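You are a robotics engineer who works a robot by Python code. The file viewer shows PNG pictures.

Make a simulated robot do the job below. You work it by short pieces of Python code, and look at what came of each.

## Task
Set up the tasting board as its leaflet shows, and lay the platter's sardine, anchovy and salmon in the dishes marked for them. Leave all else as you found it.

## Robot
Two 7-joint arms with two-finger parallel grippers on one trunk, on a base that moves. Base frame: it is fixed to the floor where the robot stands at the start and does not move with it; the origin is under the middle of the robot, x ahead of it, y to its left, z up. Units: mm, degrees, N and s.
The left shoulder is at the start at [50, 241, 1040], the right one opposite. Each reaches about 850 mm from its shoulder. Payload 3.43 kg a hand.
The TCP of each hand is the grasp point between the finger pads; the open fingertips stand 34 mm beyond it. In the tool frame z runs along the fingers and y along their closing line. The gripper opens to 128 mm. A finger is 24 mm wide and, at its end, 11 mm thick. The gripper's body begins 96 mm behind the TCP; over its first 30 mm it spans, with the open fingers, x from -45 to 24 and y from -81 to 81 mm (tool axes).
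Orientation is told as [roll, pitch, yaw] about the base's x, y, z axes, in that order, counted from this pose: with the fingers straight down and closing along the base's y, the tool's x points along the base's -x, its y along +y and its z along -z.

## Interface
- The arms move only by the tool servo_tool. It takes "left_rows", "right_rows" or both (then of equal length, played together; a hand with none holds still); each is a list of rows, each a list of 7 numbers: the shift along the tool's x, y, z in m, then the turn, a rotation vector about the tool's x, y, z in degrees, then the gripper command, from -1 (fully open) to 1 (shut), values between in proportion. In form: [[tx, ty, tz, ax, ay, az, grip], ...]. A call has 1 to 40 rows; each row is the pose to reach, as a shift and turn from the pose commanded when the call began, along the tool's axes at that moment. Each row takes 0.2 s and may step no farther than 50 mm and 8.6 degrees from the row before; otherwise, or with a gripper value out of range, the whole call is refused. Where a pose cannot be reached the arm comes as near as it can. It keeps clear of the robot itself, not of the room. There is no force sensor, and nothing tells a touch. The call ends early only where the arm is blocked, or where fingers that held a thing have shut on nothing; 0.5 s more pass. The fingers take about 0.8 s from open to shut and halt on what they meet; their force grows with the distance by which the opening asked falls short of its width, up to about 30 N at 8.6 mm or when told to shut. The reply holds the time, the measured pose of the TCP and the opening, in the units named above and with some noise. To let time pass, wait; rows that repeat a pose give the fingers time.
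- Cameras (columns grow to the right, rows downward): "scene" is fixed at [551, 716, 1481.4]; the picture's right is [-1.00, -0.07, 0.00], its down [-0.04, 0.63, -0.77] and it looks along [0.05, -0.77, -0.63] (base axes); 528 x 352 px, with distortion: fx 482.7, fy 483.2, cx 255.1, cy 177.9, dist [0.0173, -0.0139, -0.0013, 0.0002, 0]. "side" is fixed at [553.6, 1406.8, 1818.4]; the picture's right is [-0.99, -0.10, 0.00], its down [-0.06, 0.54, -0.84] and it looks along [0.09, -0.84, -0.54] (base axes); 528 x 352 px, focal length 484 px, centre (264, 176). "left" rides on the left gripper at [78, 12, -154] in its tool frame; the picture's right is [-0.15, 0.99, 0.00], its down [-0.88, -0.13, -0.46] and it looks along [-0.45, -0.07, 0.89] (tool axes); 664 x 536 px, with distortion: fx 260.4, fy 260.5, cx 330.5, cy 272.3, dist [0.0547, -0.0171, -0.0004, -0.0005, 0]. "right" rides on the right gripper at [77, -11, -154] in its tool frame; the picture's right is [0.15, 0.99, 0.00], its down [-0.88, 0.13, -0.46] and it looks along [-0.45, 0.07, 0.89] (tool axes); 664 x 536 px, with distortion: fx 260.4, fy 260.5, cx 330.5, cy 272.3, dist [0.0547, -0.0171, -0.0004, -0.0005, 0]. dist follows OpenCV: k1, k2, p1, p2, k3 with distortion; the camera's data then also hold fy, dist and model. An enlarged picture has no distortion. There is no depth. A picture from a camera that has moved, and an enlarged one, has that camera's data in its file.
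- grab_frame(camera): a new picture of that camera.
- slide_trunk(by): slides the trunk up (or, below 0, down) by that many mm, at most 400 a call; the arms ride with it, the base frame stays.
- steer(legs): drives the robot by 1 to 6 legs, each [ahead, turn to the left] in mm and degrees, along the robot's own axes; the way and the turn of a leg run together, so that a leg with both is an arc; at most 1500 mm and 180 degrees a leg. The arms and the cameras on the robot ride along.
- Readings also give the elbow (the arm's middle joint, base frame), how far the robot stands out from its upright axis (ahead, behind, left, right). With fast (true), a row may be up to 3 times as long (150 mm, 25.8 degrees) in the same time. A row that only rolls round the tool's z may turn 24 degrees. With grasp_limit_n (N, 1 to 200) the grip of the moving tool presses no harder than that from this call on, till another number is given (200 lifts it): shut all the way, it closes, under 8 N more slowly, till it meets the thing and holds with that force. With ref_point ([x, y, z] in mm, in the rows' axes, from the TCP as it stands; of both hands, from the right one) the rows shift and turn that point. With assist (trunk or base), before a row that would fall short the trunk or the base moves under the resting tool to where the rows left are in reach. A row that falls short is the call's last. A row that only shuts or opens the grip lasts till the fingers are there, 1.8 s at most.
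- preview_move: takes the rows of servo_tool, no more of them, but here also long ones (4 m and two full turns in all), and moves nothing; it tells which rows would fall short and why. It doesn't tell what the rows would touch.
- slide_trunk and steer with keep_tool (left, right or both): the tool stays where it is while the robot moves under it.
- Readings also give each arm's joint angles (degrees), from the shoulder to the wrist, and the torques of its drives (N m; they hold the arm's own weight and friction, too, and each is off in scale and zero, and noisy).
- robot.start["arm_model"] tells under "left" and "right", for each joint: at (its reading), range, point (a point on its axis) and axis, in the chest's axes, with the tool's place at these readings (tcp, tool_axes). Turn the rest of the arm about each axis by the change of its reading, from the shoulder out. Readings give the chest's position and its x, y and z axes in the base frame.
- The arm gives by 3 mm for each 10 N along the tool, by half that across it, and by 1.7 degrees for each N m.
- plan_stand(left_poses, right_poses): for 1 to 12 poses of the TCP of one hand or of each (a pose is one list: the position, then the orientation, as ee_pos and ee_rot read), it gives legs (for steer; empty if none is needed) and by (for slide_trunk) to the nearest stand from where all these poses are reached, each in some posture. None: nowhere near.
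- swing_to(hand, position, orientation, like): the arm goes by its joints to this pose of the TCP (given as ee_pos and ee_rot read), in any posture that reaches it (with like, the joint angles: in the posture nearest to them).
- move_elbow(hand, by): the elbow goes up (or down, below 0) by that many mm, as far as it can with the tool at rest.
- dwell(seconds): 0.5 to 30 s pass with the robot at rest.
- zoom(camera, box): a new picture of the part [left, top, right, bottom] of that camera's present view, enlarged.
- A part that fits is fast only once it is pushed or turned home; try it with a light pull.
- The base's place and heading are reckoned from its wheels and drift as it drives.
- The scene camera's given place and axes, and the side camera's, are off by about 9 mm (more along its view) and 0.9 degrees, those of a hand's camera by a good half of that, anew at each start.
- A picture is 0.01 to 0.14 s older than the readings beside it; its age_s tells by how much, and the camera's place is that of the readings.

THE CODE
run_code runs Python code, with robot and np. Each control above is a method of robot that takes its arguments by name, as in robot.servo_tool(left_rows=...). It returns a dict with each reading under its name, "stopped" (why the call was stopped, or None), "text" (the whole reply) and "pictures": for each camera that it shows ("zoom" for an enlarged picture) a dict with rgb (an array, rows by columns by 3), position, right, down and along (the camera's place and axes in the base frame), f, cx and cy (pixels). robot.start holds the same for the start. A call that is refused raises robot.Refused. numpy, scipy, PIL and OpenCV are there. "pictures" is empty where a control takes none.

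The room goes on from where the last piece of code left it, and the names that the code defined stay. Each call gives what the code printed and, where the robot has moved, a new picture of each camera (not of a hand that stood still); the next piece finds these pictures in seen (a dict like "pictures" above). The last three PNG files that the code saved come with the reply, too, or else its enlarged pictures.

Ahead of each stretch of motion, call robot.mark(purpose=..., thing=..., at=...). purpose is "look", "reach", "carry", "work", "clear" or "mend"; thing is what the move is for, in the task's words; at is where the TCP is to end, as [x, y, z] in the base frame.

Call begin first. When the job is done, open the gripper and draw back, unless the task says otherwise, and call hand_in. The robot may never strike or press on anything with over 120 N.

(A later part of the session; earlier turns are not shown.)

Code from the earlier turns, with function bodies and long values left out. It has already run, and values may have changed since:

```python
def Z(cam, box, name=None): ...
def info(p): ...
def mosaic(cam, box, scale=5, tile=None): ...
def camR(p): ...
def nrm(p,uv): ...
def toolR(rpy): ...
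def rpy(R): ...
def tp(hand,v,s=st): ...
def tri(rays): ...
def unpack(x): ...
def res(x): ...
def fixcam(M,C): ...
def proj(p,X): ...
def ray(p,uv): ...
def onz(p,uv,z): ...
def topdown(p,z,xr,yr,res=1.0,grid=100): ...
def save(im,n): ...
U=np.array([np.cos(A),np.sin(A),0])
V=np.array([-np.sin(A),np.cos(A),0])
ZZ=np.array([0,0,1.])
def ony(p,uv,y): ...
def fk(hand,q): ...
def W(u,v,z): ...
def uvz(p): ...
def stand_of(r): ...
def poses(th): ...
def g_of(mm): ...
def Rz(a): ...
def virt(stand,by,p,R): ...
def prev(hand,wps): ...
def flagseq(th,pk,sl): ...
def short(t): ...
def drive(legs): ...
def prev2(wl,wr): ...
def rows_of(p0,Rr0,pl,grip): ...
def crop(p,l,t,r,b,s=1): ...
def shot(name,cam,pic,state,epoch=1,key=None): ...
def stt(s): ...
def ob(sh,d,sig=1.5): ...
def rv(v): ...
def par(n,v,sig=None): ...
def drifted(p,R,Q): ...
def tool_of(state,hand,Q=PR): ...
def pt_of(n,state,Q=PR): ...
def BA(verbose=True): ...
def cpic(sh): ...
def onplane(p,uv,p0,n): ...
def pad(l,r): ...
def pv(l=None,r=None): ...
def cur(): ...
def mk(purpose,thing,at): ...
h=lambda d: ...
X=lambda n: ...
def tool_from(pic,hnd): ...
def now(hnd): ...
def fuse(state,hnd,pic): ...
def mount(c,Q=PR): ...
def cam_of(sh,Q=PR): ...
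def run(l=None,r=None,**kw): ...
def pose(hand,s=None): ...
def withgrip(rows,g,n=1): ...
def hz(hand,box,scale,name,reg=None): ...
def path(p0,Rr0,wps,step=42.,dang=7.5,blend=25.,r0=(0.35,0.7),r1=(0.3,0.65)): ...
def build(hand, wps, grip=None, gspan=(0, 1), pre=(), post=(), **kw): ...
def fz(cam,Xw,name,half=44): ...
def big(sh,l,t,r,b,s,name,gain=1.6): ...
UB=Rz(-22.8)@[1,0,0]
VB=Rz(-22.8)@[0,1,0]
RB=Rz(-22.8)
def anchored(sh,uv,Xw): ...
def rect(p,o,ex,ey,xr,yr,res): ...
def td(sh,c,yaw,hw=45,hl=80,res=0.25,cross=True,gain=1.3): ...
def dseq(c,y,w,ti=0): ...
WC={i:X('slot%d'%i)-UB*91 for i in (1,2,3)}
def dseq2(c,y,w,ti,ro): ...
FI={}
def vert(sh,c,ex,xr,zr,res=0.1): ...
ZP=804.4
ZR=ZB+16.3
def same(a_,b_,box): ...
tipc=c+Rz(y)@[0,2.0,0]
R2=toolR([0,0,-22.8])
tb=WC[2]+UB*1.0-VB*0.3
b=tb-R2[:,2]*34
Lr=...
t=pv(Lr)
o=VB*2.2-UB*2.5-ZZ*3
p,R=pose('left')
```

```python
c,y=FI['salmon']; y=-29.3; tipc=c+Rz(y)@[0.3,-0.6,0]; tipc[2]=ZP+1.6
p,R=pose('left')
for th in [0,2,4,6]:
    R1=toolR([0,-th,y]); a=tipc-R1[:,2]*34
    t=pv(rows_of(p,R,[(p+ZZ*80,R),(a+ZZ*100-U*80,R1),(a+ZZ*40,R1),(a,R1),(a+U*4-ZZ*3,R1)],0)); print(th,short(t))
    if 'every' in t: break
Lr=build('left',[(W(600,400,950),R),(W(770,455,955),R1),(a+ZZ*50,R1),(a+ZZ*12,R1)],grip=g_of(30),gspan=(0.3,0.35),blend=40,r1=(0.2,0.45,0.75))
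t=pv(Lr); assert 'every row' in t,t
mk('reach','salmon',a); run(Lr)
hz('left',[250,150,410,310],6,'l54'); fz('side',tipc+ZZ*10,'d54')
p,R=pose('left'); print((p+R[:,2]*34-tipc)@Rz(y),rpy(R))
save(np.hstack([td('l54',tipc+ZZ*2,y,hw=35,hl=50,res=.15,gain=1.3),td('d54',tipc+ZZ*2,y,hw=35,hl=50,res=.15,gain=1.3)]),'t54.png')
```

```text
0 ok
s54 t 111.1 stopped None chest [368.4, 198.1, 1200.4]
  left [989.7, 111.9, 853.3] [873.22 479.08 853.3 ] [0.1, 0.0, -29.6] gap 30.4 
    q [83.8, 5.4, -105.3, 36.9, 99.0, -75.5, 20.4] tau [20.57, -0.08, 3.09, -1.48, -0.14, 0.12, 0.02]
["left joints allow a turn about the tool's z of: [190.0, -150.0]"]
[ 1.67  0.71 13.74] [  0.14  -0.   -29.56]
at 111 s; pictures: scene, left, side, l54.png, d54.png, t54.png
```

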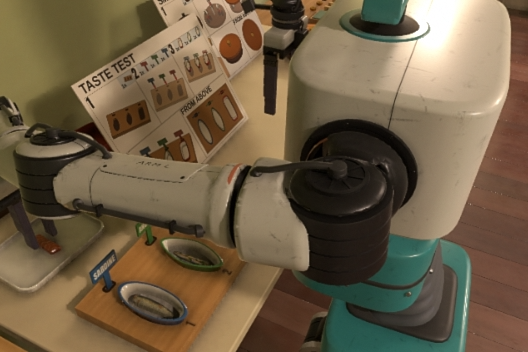

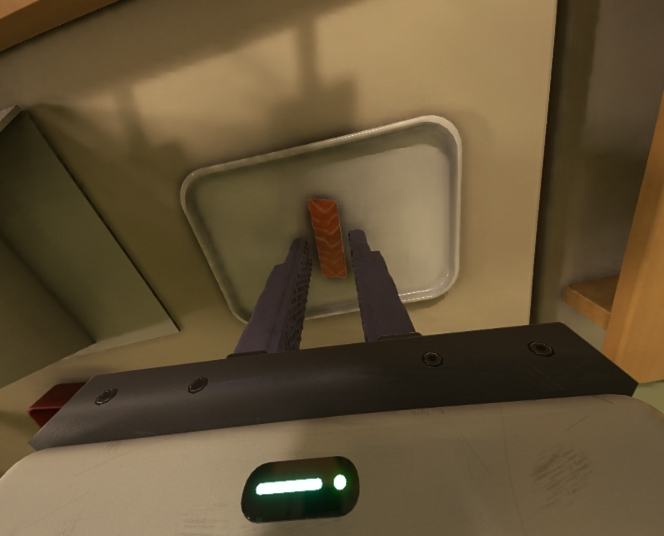

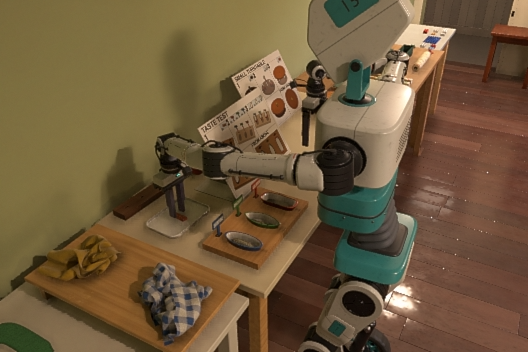

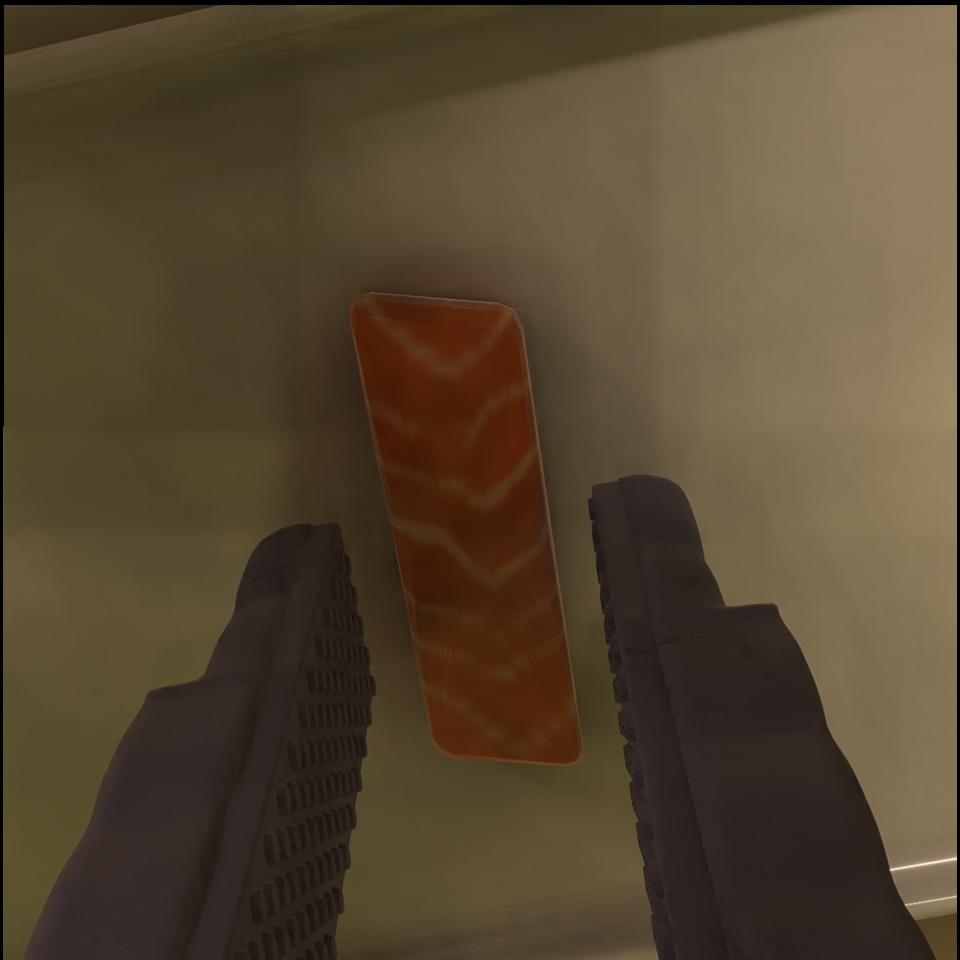

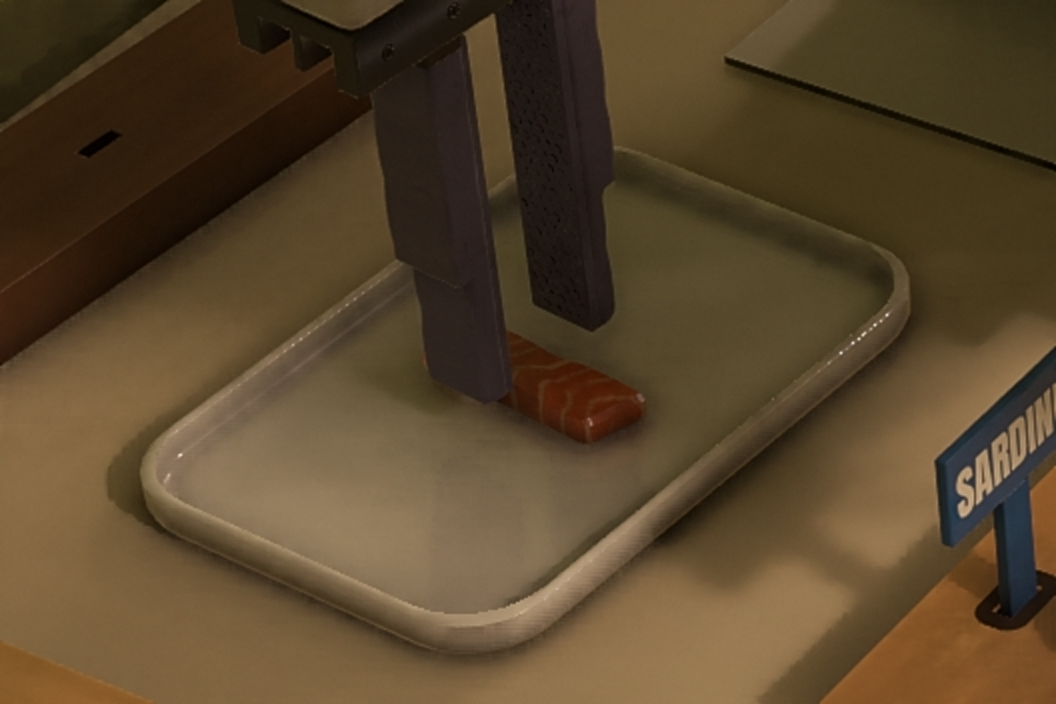

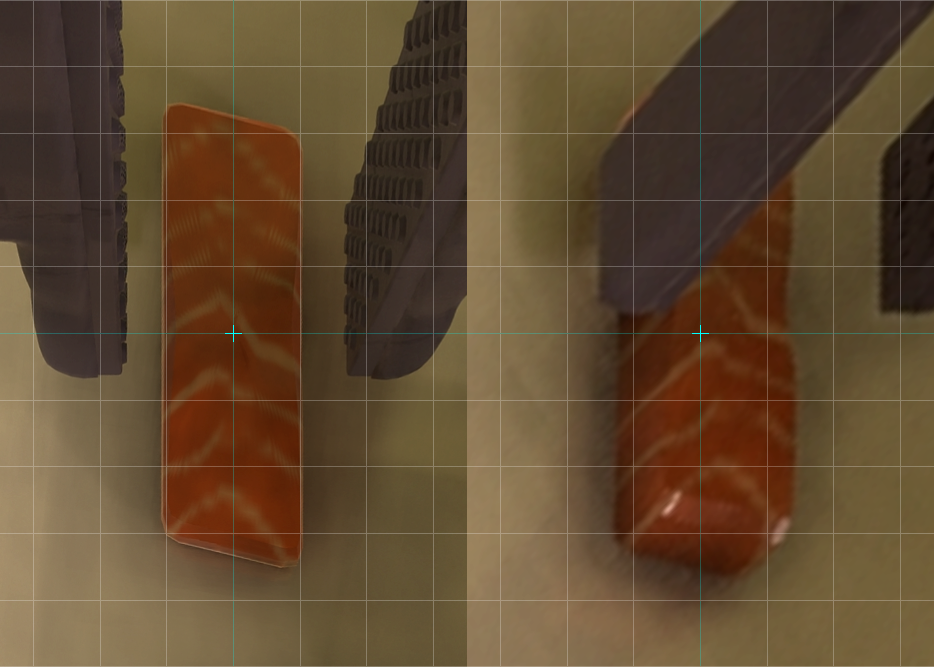

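```python
o=Rz(y)@[-3.2,-0.6,0]
run(withgrip(build('left',[],pre=[o-ZZ*7,o-ZZ*13.3]),g_of(17.2)),grasp_limit_n=2)
hz('left',[275,170,385,300],5,'l55')
p,R=pose('left'); print((p+R[:,2]*34-tipc)@Rz(y),rpy(R))
mk('carry','salmon',p+ZZ*22)
run(build('left',[],pre=[ZZ*5,ZZ*14,ZZ*22]))
hz('left',[275,170,385,300],5,'l56'); fz('side',tipc+ZZ*10,'d56');
```

```text
s55 t 113.2 stopped None chest [368.4, 198.1, 1200.4]
  left [986.7, 111.2, 840.2] [870.71 477.29 840.2 ] [0.1, 0.0, -29.6] gap 15.8 
    q [82.4, 5.4, -105.3, 37.0, 98.3, -74.4, 20.7] tau [20.92, 0.32, 3.3, -1.07, -0.04, 0.04, -0.01]
["left joints allow a turn about the tool's z of: [190.0, -150.0]"]
[-0.98 -0.84  0.74] [  0.11  -0.01 -29.54]
s56 t 114.3 stopped None chest [368.5, 198.1, 1200.4]
  left [985.9, 110.3, 860.9] [870.31 476.16 860.9 ] [0.1, 0.0, -29.6] gap 15.7 
    q [84.5, 6.7, -104.4, 39.8, 98.2, -76.2, 22.0] tau [21.03, -0.47, 3.91, -1.83, 0.03, -0.08, -0.07]
["left joints allow a turn about the tool's z of: [190.0, -150.0]"]
at 114 s; pictures: scene, left, side, l55.png, l56.png, d56.png
```

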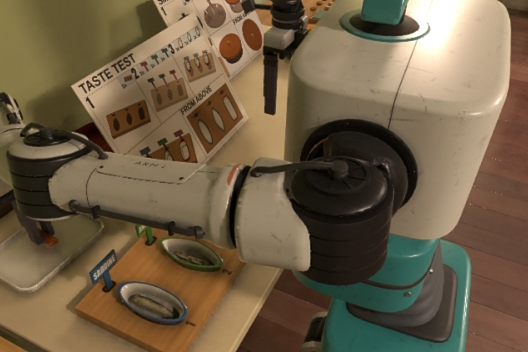

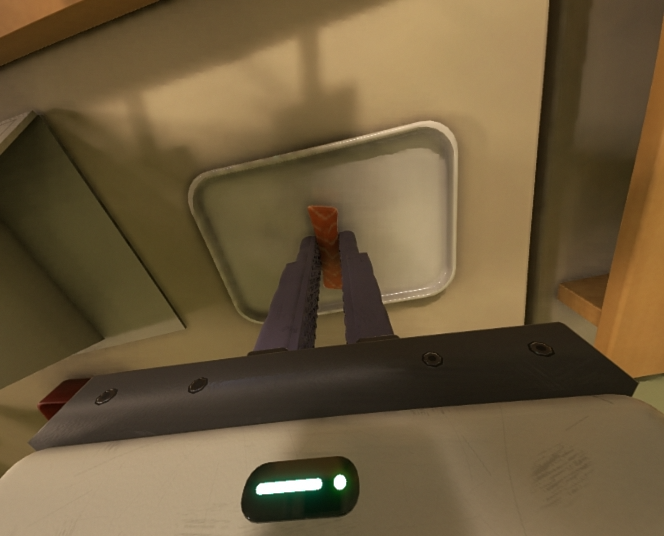

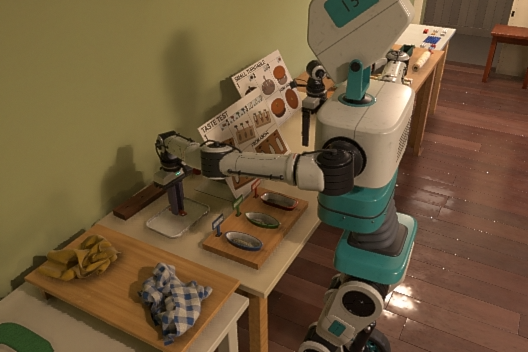

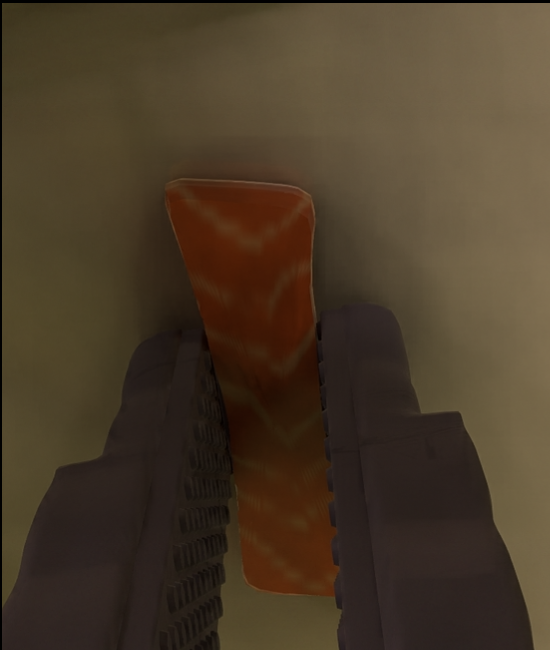

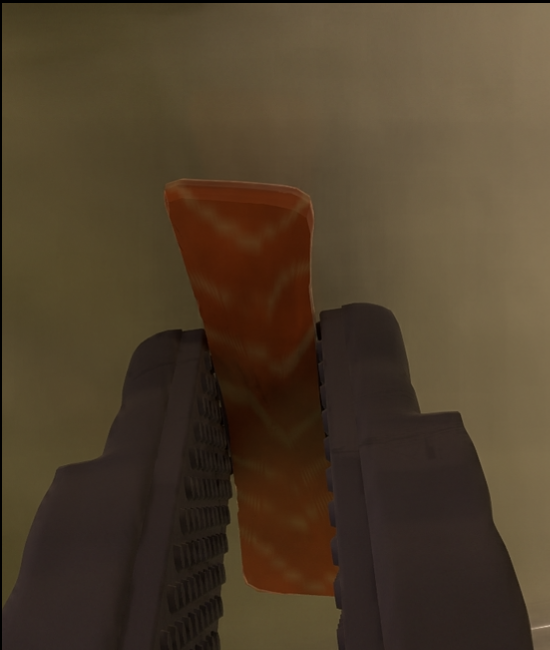

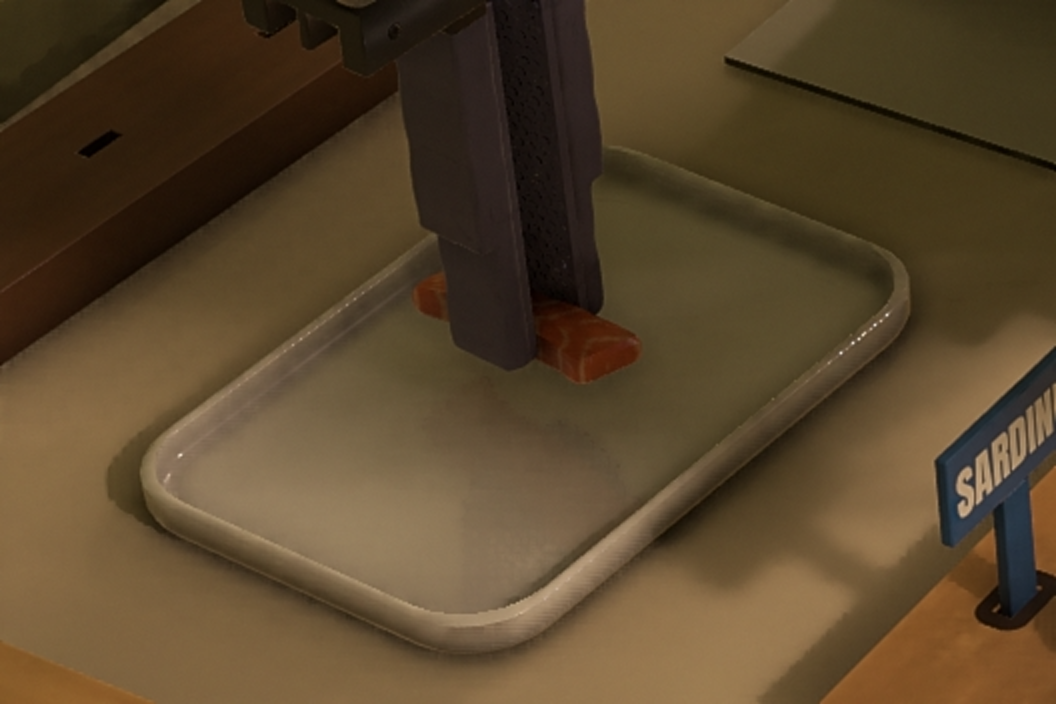

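```python
p,R=pose('left'); R2=toolR([0,0,-22.8])
tb=WC[3]-UB*0.5; tb[2]=ZR-1; b=tb-R2[:,2]*34
Lr=build('left',[(W(858,472,920),R),(W(765,440,960),R2),(W(635,365,960),R2),(b+ZZ*50+V*8,R2),(b,R2)],blend=40,step=34,r1=(0.2,0.45,0.75))
t=pv(Lr); print(t,len(Lr)); assert 'every row' in t
mk('carry','salmon',b-ZZ*10); run(Lr)
hz('left',[250,140,410,340],5,'l57'); fz('side',WC[3]+ZZ*10,'d57')
p,R=pose('left'); print((p+R[:,2]*34-WC[3]-ZZ*16.3)@RB,rpy(R))
save(np.hstack([td('l57',WC[3]+ZZ*z,-22.8,hw=35,hl=70,res=.15) for z in [16]]),'t57.png')
```

```text
every row is in reach 16
s57 t 117.9 stopped None chest [367.4, 199.5, 1200.0]
  left [650.9, 29.9, 876.1] [590.87 274.65 876.1 ] [0.1, -0.1, -22.8] gap 15.7 
    q [94.9, -2.3, -110.4, 100.2, 91.3, -69.0, 97.3] tau [14.9, 1.04, 5.68, -0.5, -0.1, 0.12, -0.03]
["left joints allow a turn about the tool's z of: [270.0, -80.0]"]
[0.01 0.99 0.56] [  0.13  -0.18 -22.78]
at 118 s; pictures: scene, left, side, l57.png, d57.png, t57.png
```

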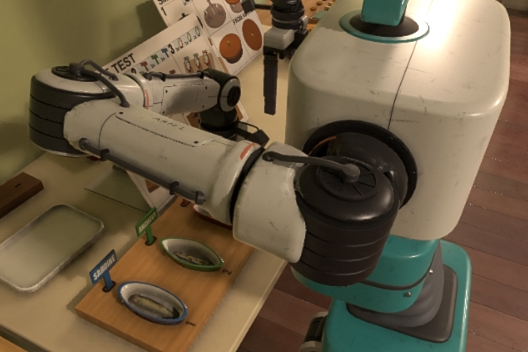

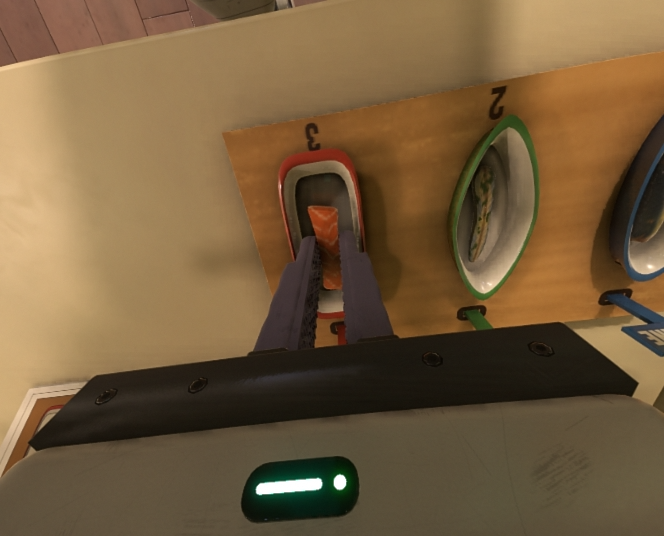

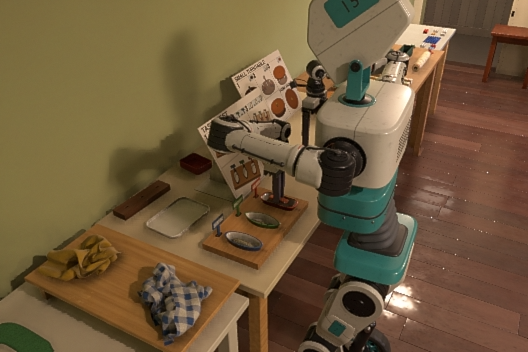

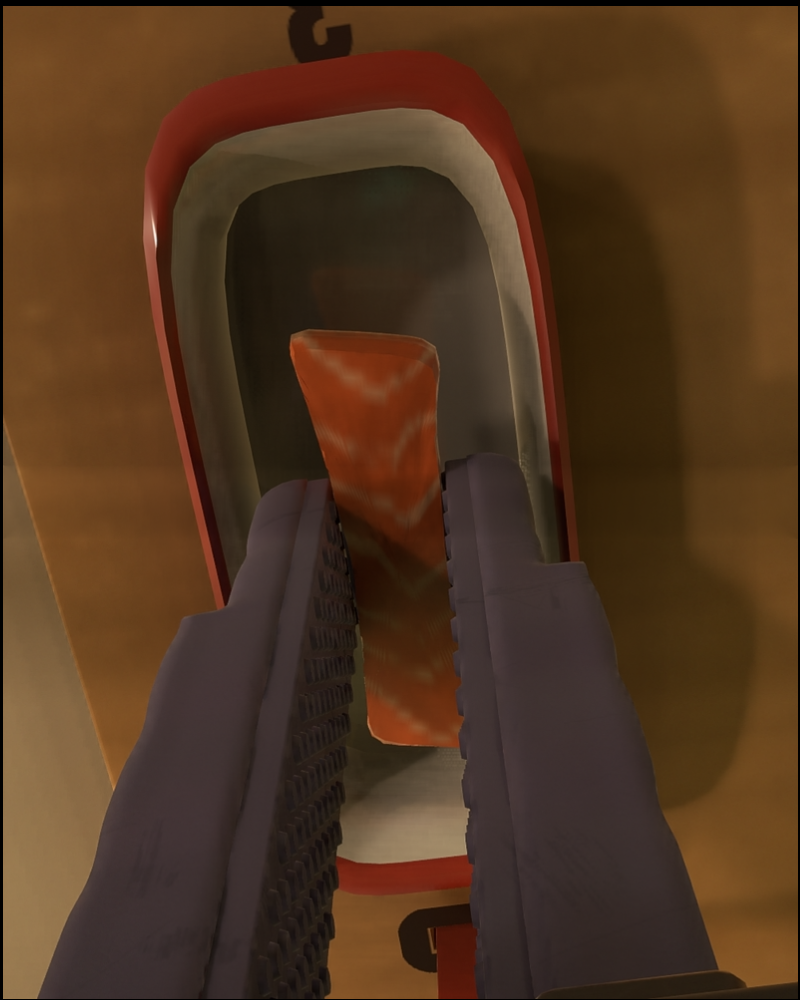

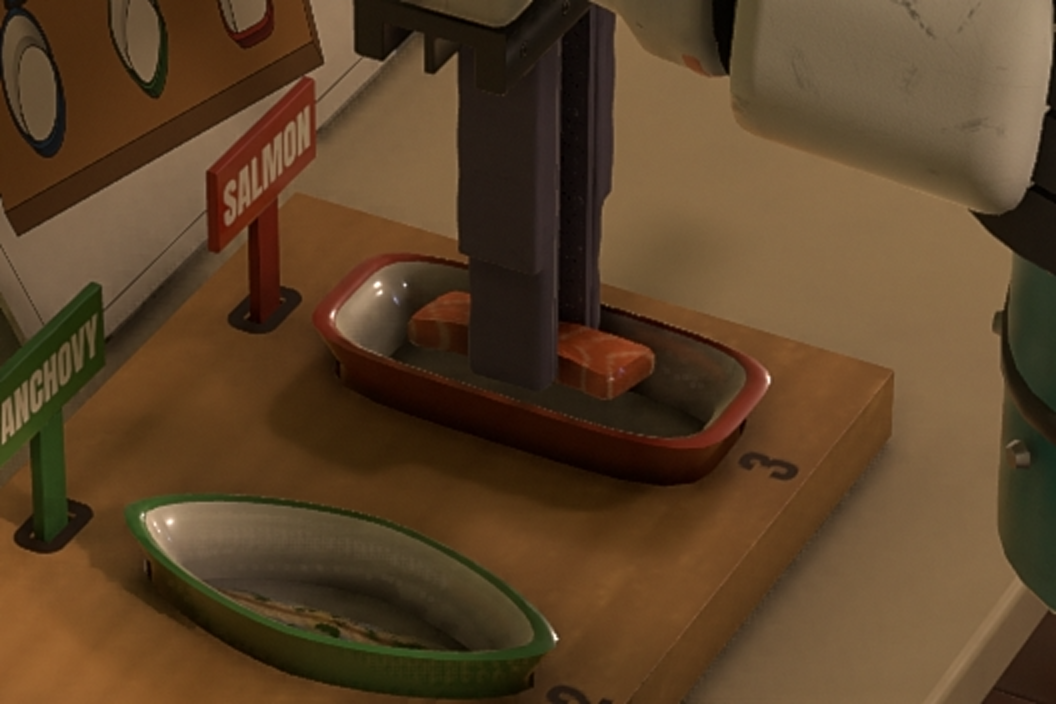

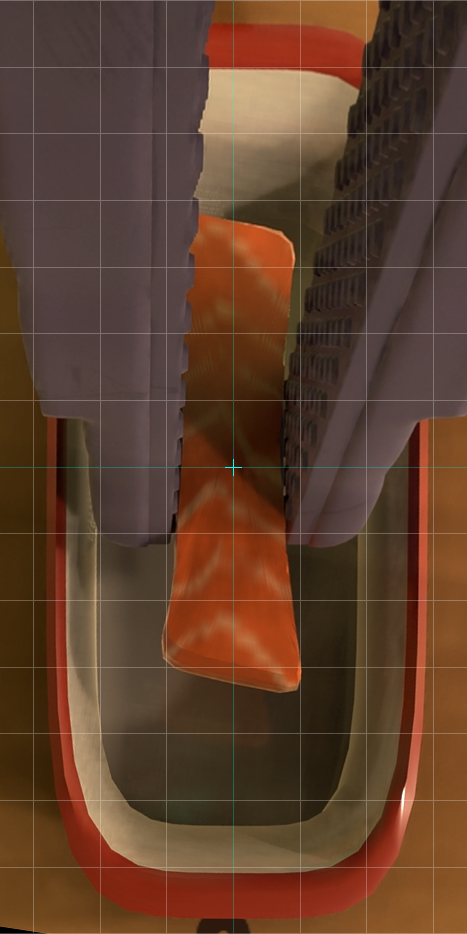

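```python
o=-VB*1.25
run(build('left',[],pre=[o-ZZ*6,o-ZZ*11.7]))
mk('clear','salmon',pose('left')[0])
run([[0,0,0,0,0,0,g_of(20.6)]])
hz('left',[275,170,385,300],6,'l59'); fz('side',WC[3]+ZZ*10,'d59');
```

```text
s58 t 118.6 stopped None chest [367.4, 199.4, 1200.0]
  left [651.2, 28.5, 865.4] [591.68 273.47 865.4 ] [0.0, -0.2, -22.8] gap 15.7 
    q [93.6, -3.0, -111.3, 99.3, 90.0, -68.3, 97.6] tau [13.83, 0.13, 5.69, -0.74, 0.01, 0.13, -0.02]
["left joints allow a turn about the tool's z of: [270.0, -70.0]"]
s59 t 119.4 stopped None chest [367.4, 199.4, 1200.0]
  left [651.0, 29.0, 865.4] [591.31 273.86 865.4 ] [0.0, -0.2, -22.8] gap 20.9 
    q [93.6, -2.9, -111.3, 99.5, 90.0, -68.3, 97.7] tau [13.91, 0.05, 5.61, -0.81, -0.02, 0.01, -0.04]
["left joints allow a turn about the tool's z of: [270.0, -70.0]"]
at 119 s; pictures: scene, left, side, l59.png, d59.png
```

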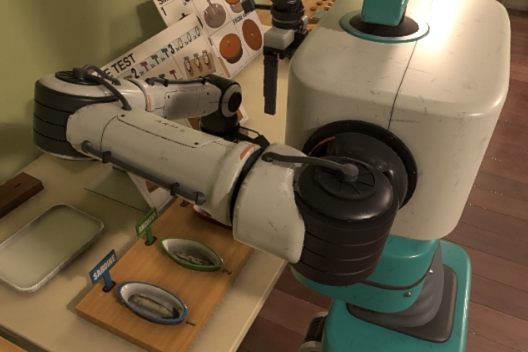

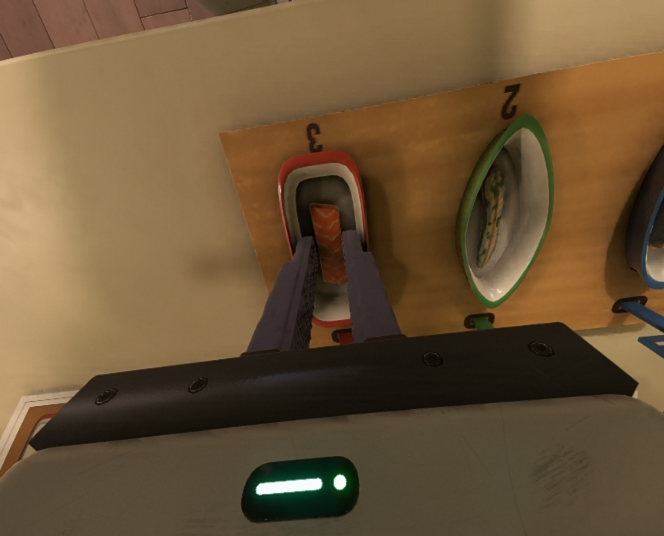

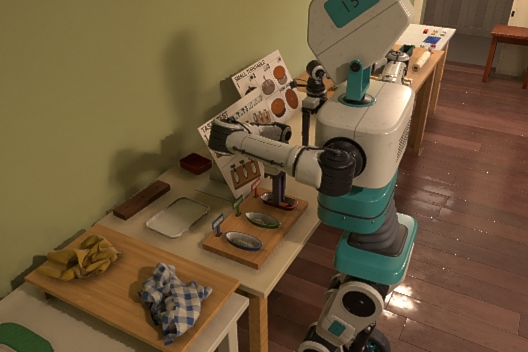

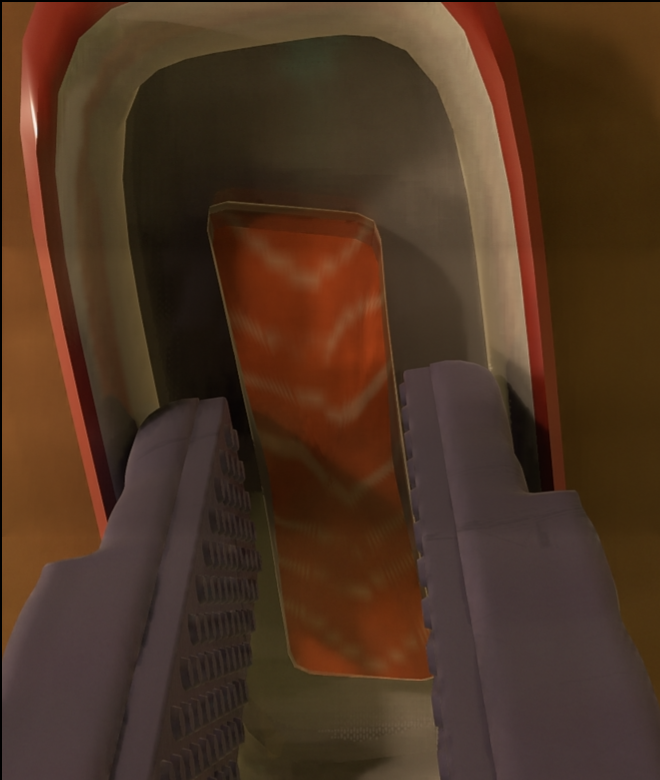

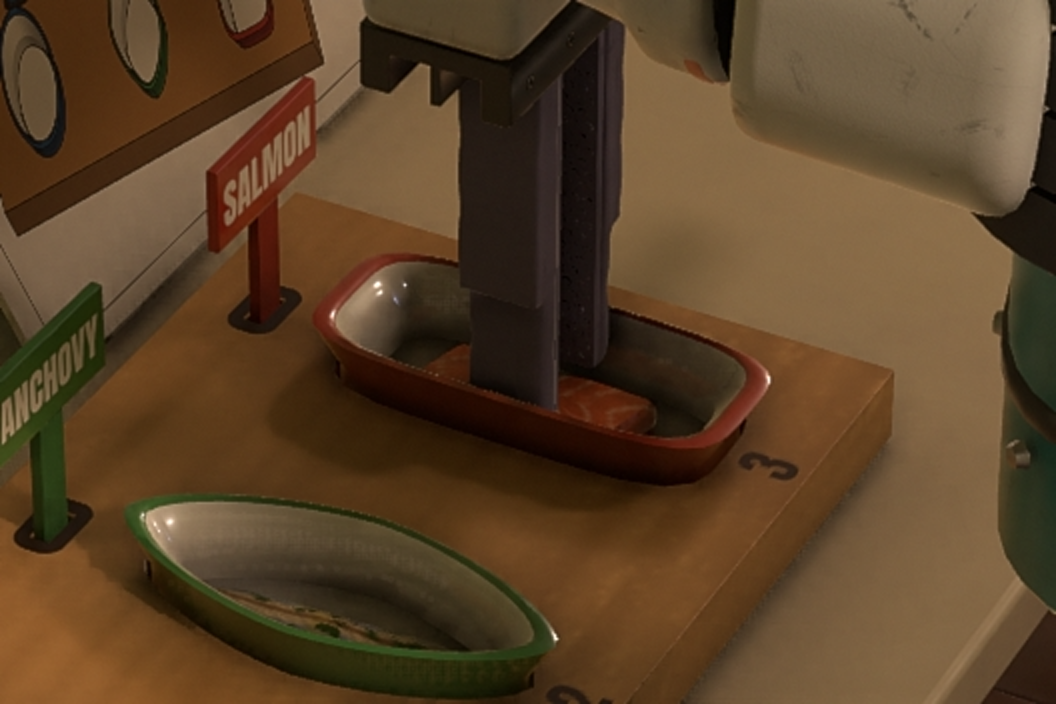

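```python
p,R=pose('left'); rest=W(620,400,1050); mk('clear','salmon',rest)
run(build('left',[],pre=[ZZ*4,ZZ*12]))
fz('side',WC[3]+ZZ*10,'d60'); e=same('d59','d60',(710,340,780,440)); print(e); assert abs(e[0])+abs(e[1])<=2
Lr=build('left',[(p+ZZ*70,R),(rest,R)],grip=-1,gspan=(0.45,0.8),blend=40)
t=pv(Lr); assert 'every row' in t,t
run(Lr,grasp_limit_n=200)
m=mosaic('left',[170,90,490,300],5); shot('lf','left',m,cur())
save(td('lf',WC[2]+ZZ*16.3+UB*15,-22.8,hw=200,hl=115,res=.28,cross=False),'final_top.png')
m=mosaic('side',[100,150,330,290],5); save(m['rgb'],'final_side.png')
```

```text
s60 t 120.2 stopped None chest [367.3, 199.5, 1200.0]
  left [649.8, 29.1, 876.5] [590.16 273.49 876.5 ] [0.0, -0.1, -22.8] gap 20.9 
    q [94.6, -2.5, -110.1, 100.2, 91.0, -69.3, 97.6] tau [14.33, 0.74, 5.66, -0.93, 0.03, -0.04, -0.03]
["left joints allow a turn about the tool's z of: [270.0, -80.0]"]
(0, 0, 1.0)
s61 t 122.2 stopped None chest [367.4, 199.3, 1200.1]
  left [723.6, 134.5, 1048.6] [ 618.44  399.02 1048.6 ] [-0.1, -0.3, -22.8] gap 128.1 
    q [111.0, 24.9, -95.9, 113.3, 108.4, -85.4, 82.5] tau [14.26, 0.02, 5.3, -2.4, 0.01, -0.08, -0.02]
["left joints allow a turn about the tool's z of: [260.0, -130.0]"]
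at 122 s; pictures: scene, left, side, d60.png, final_top.png, final_side.png
```

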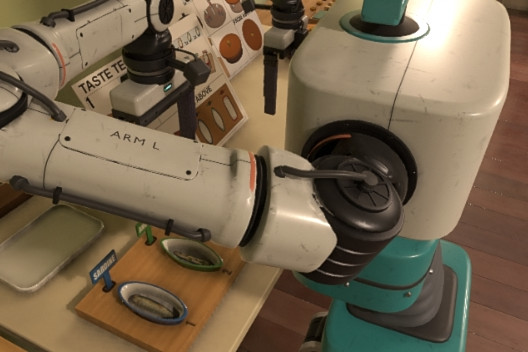

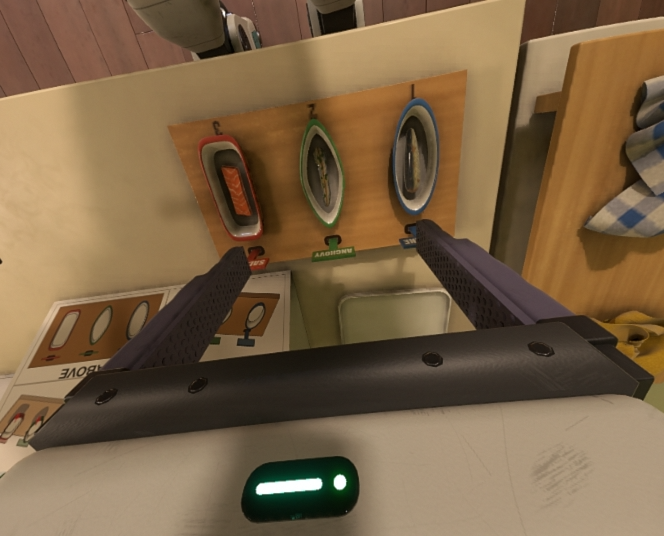

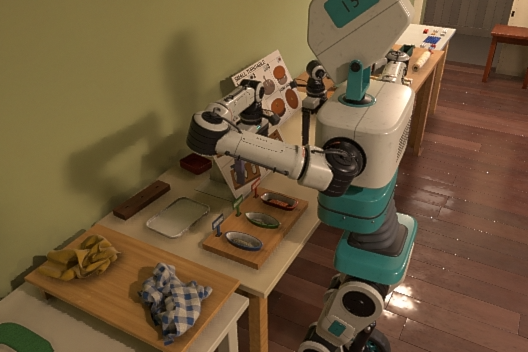

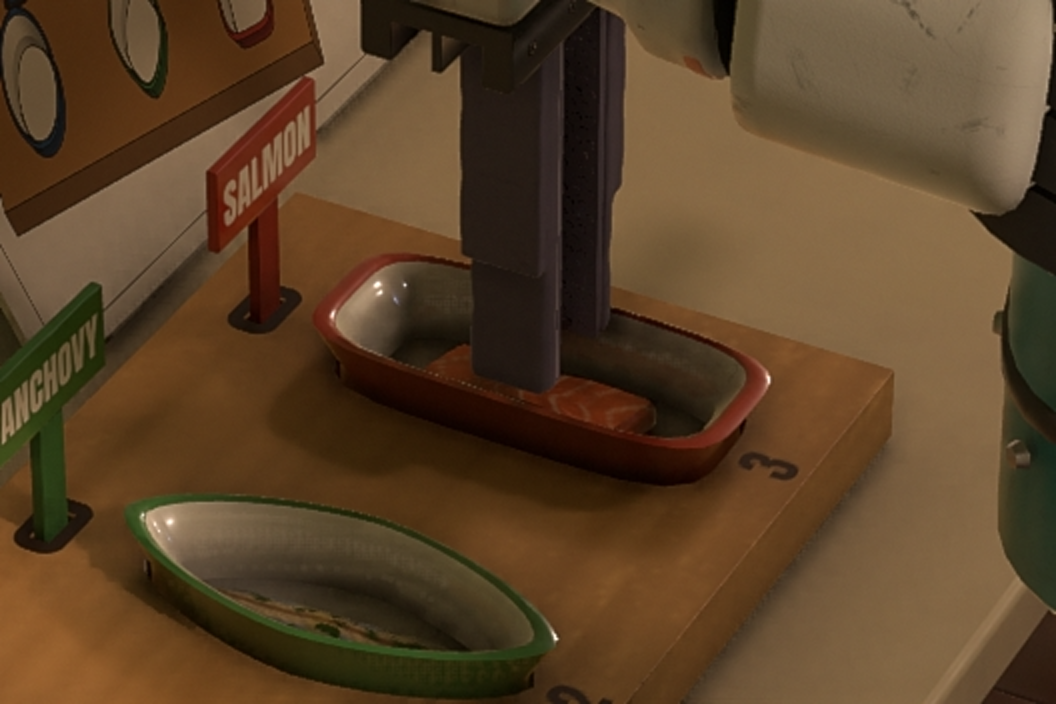

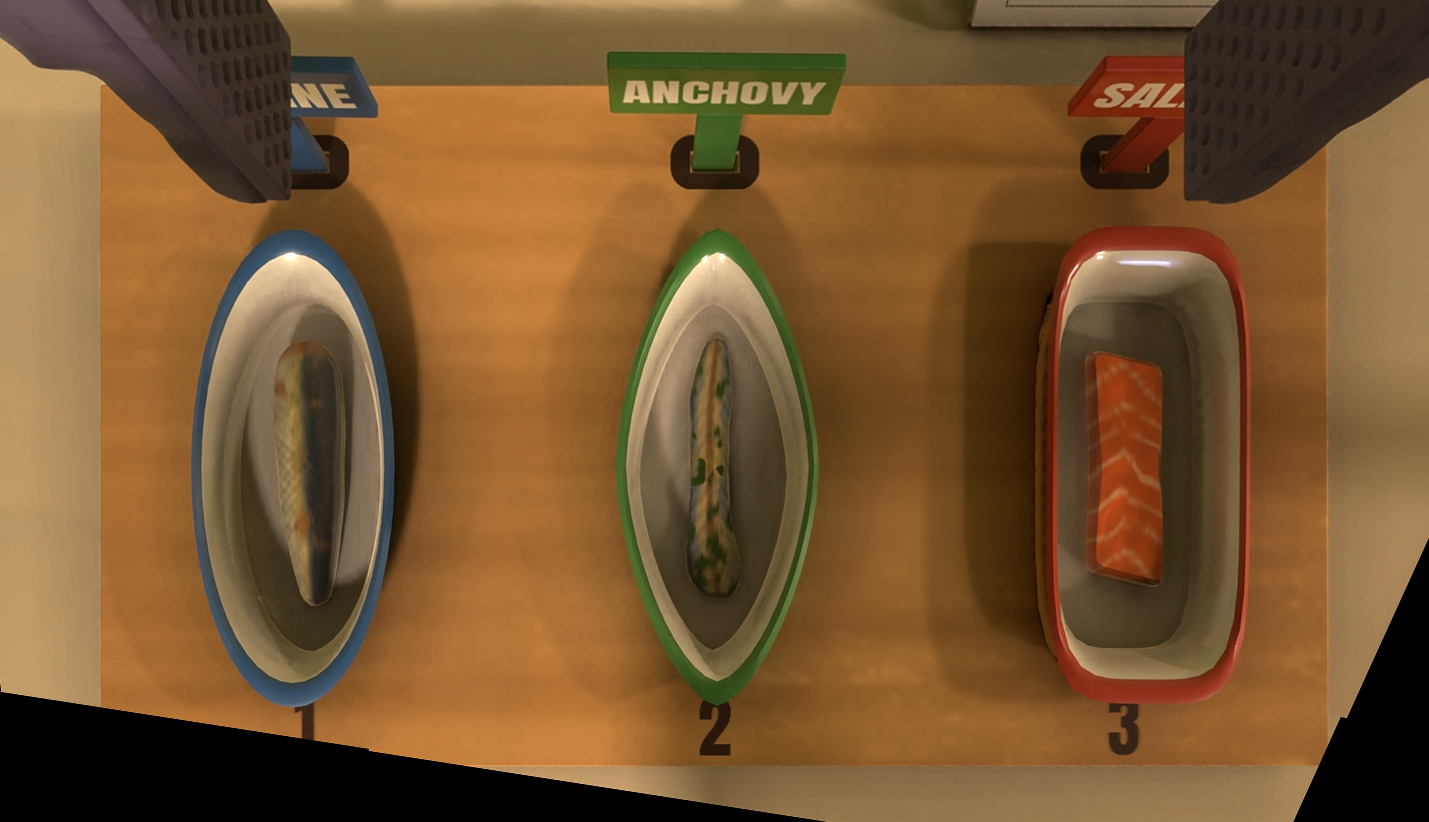

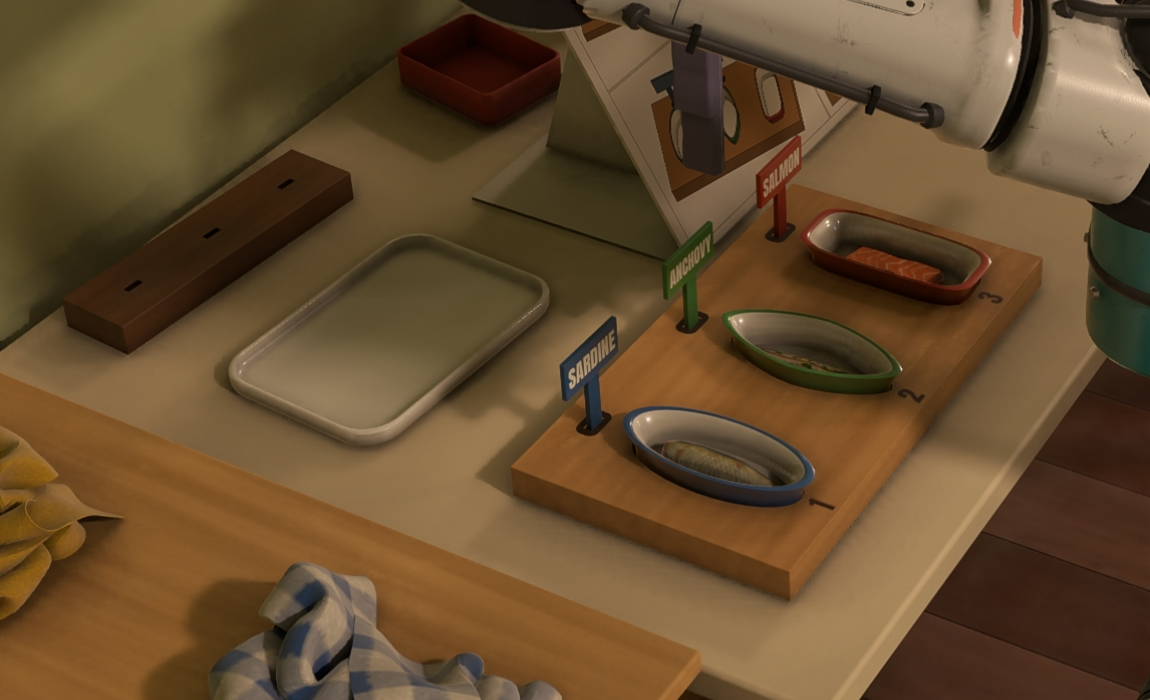

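Request:
hand_in()

```text
Handed in.
```

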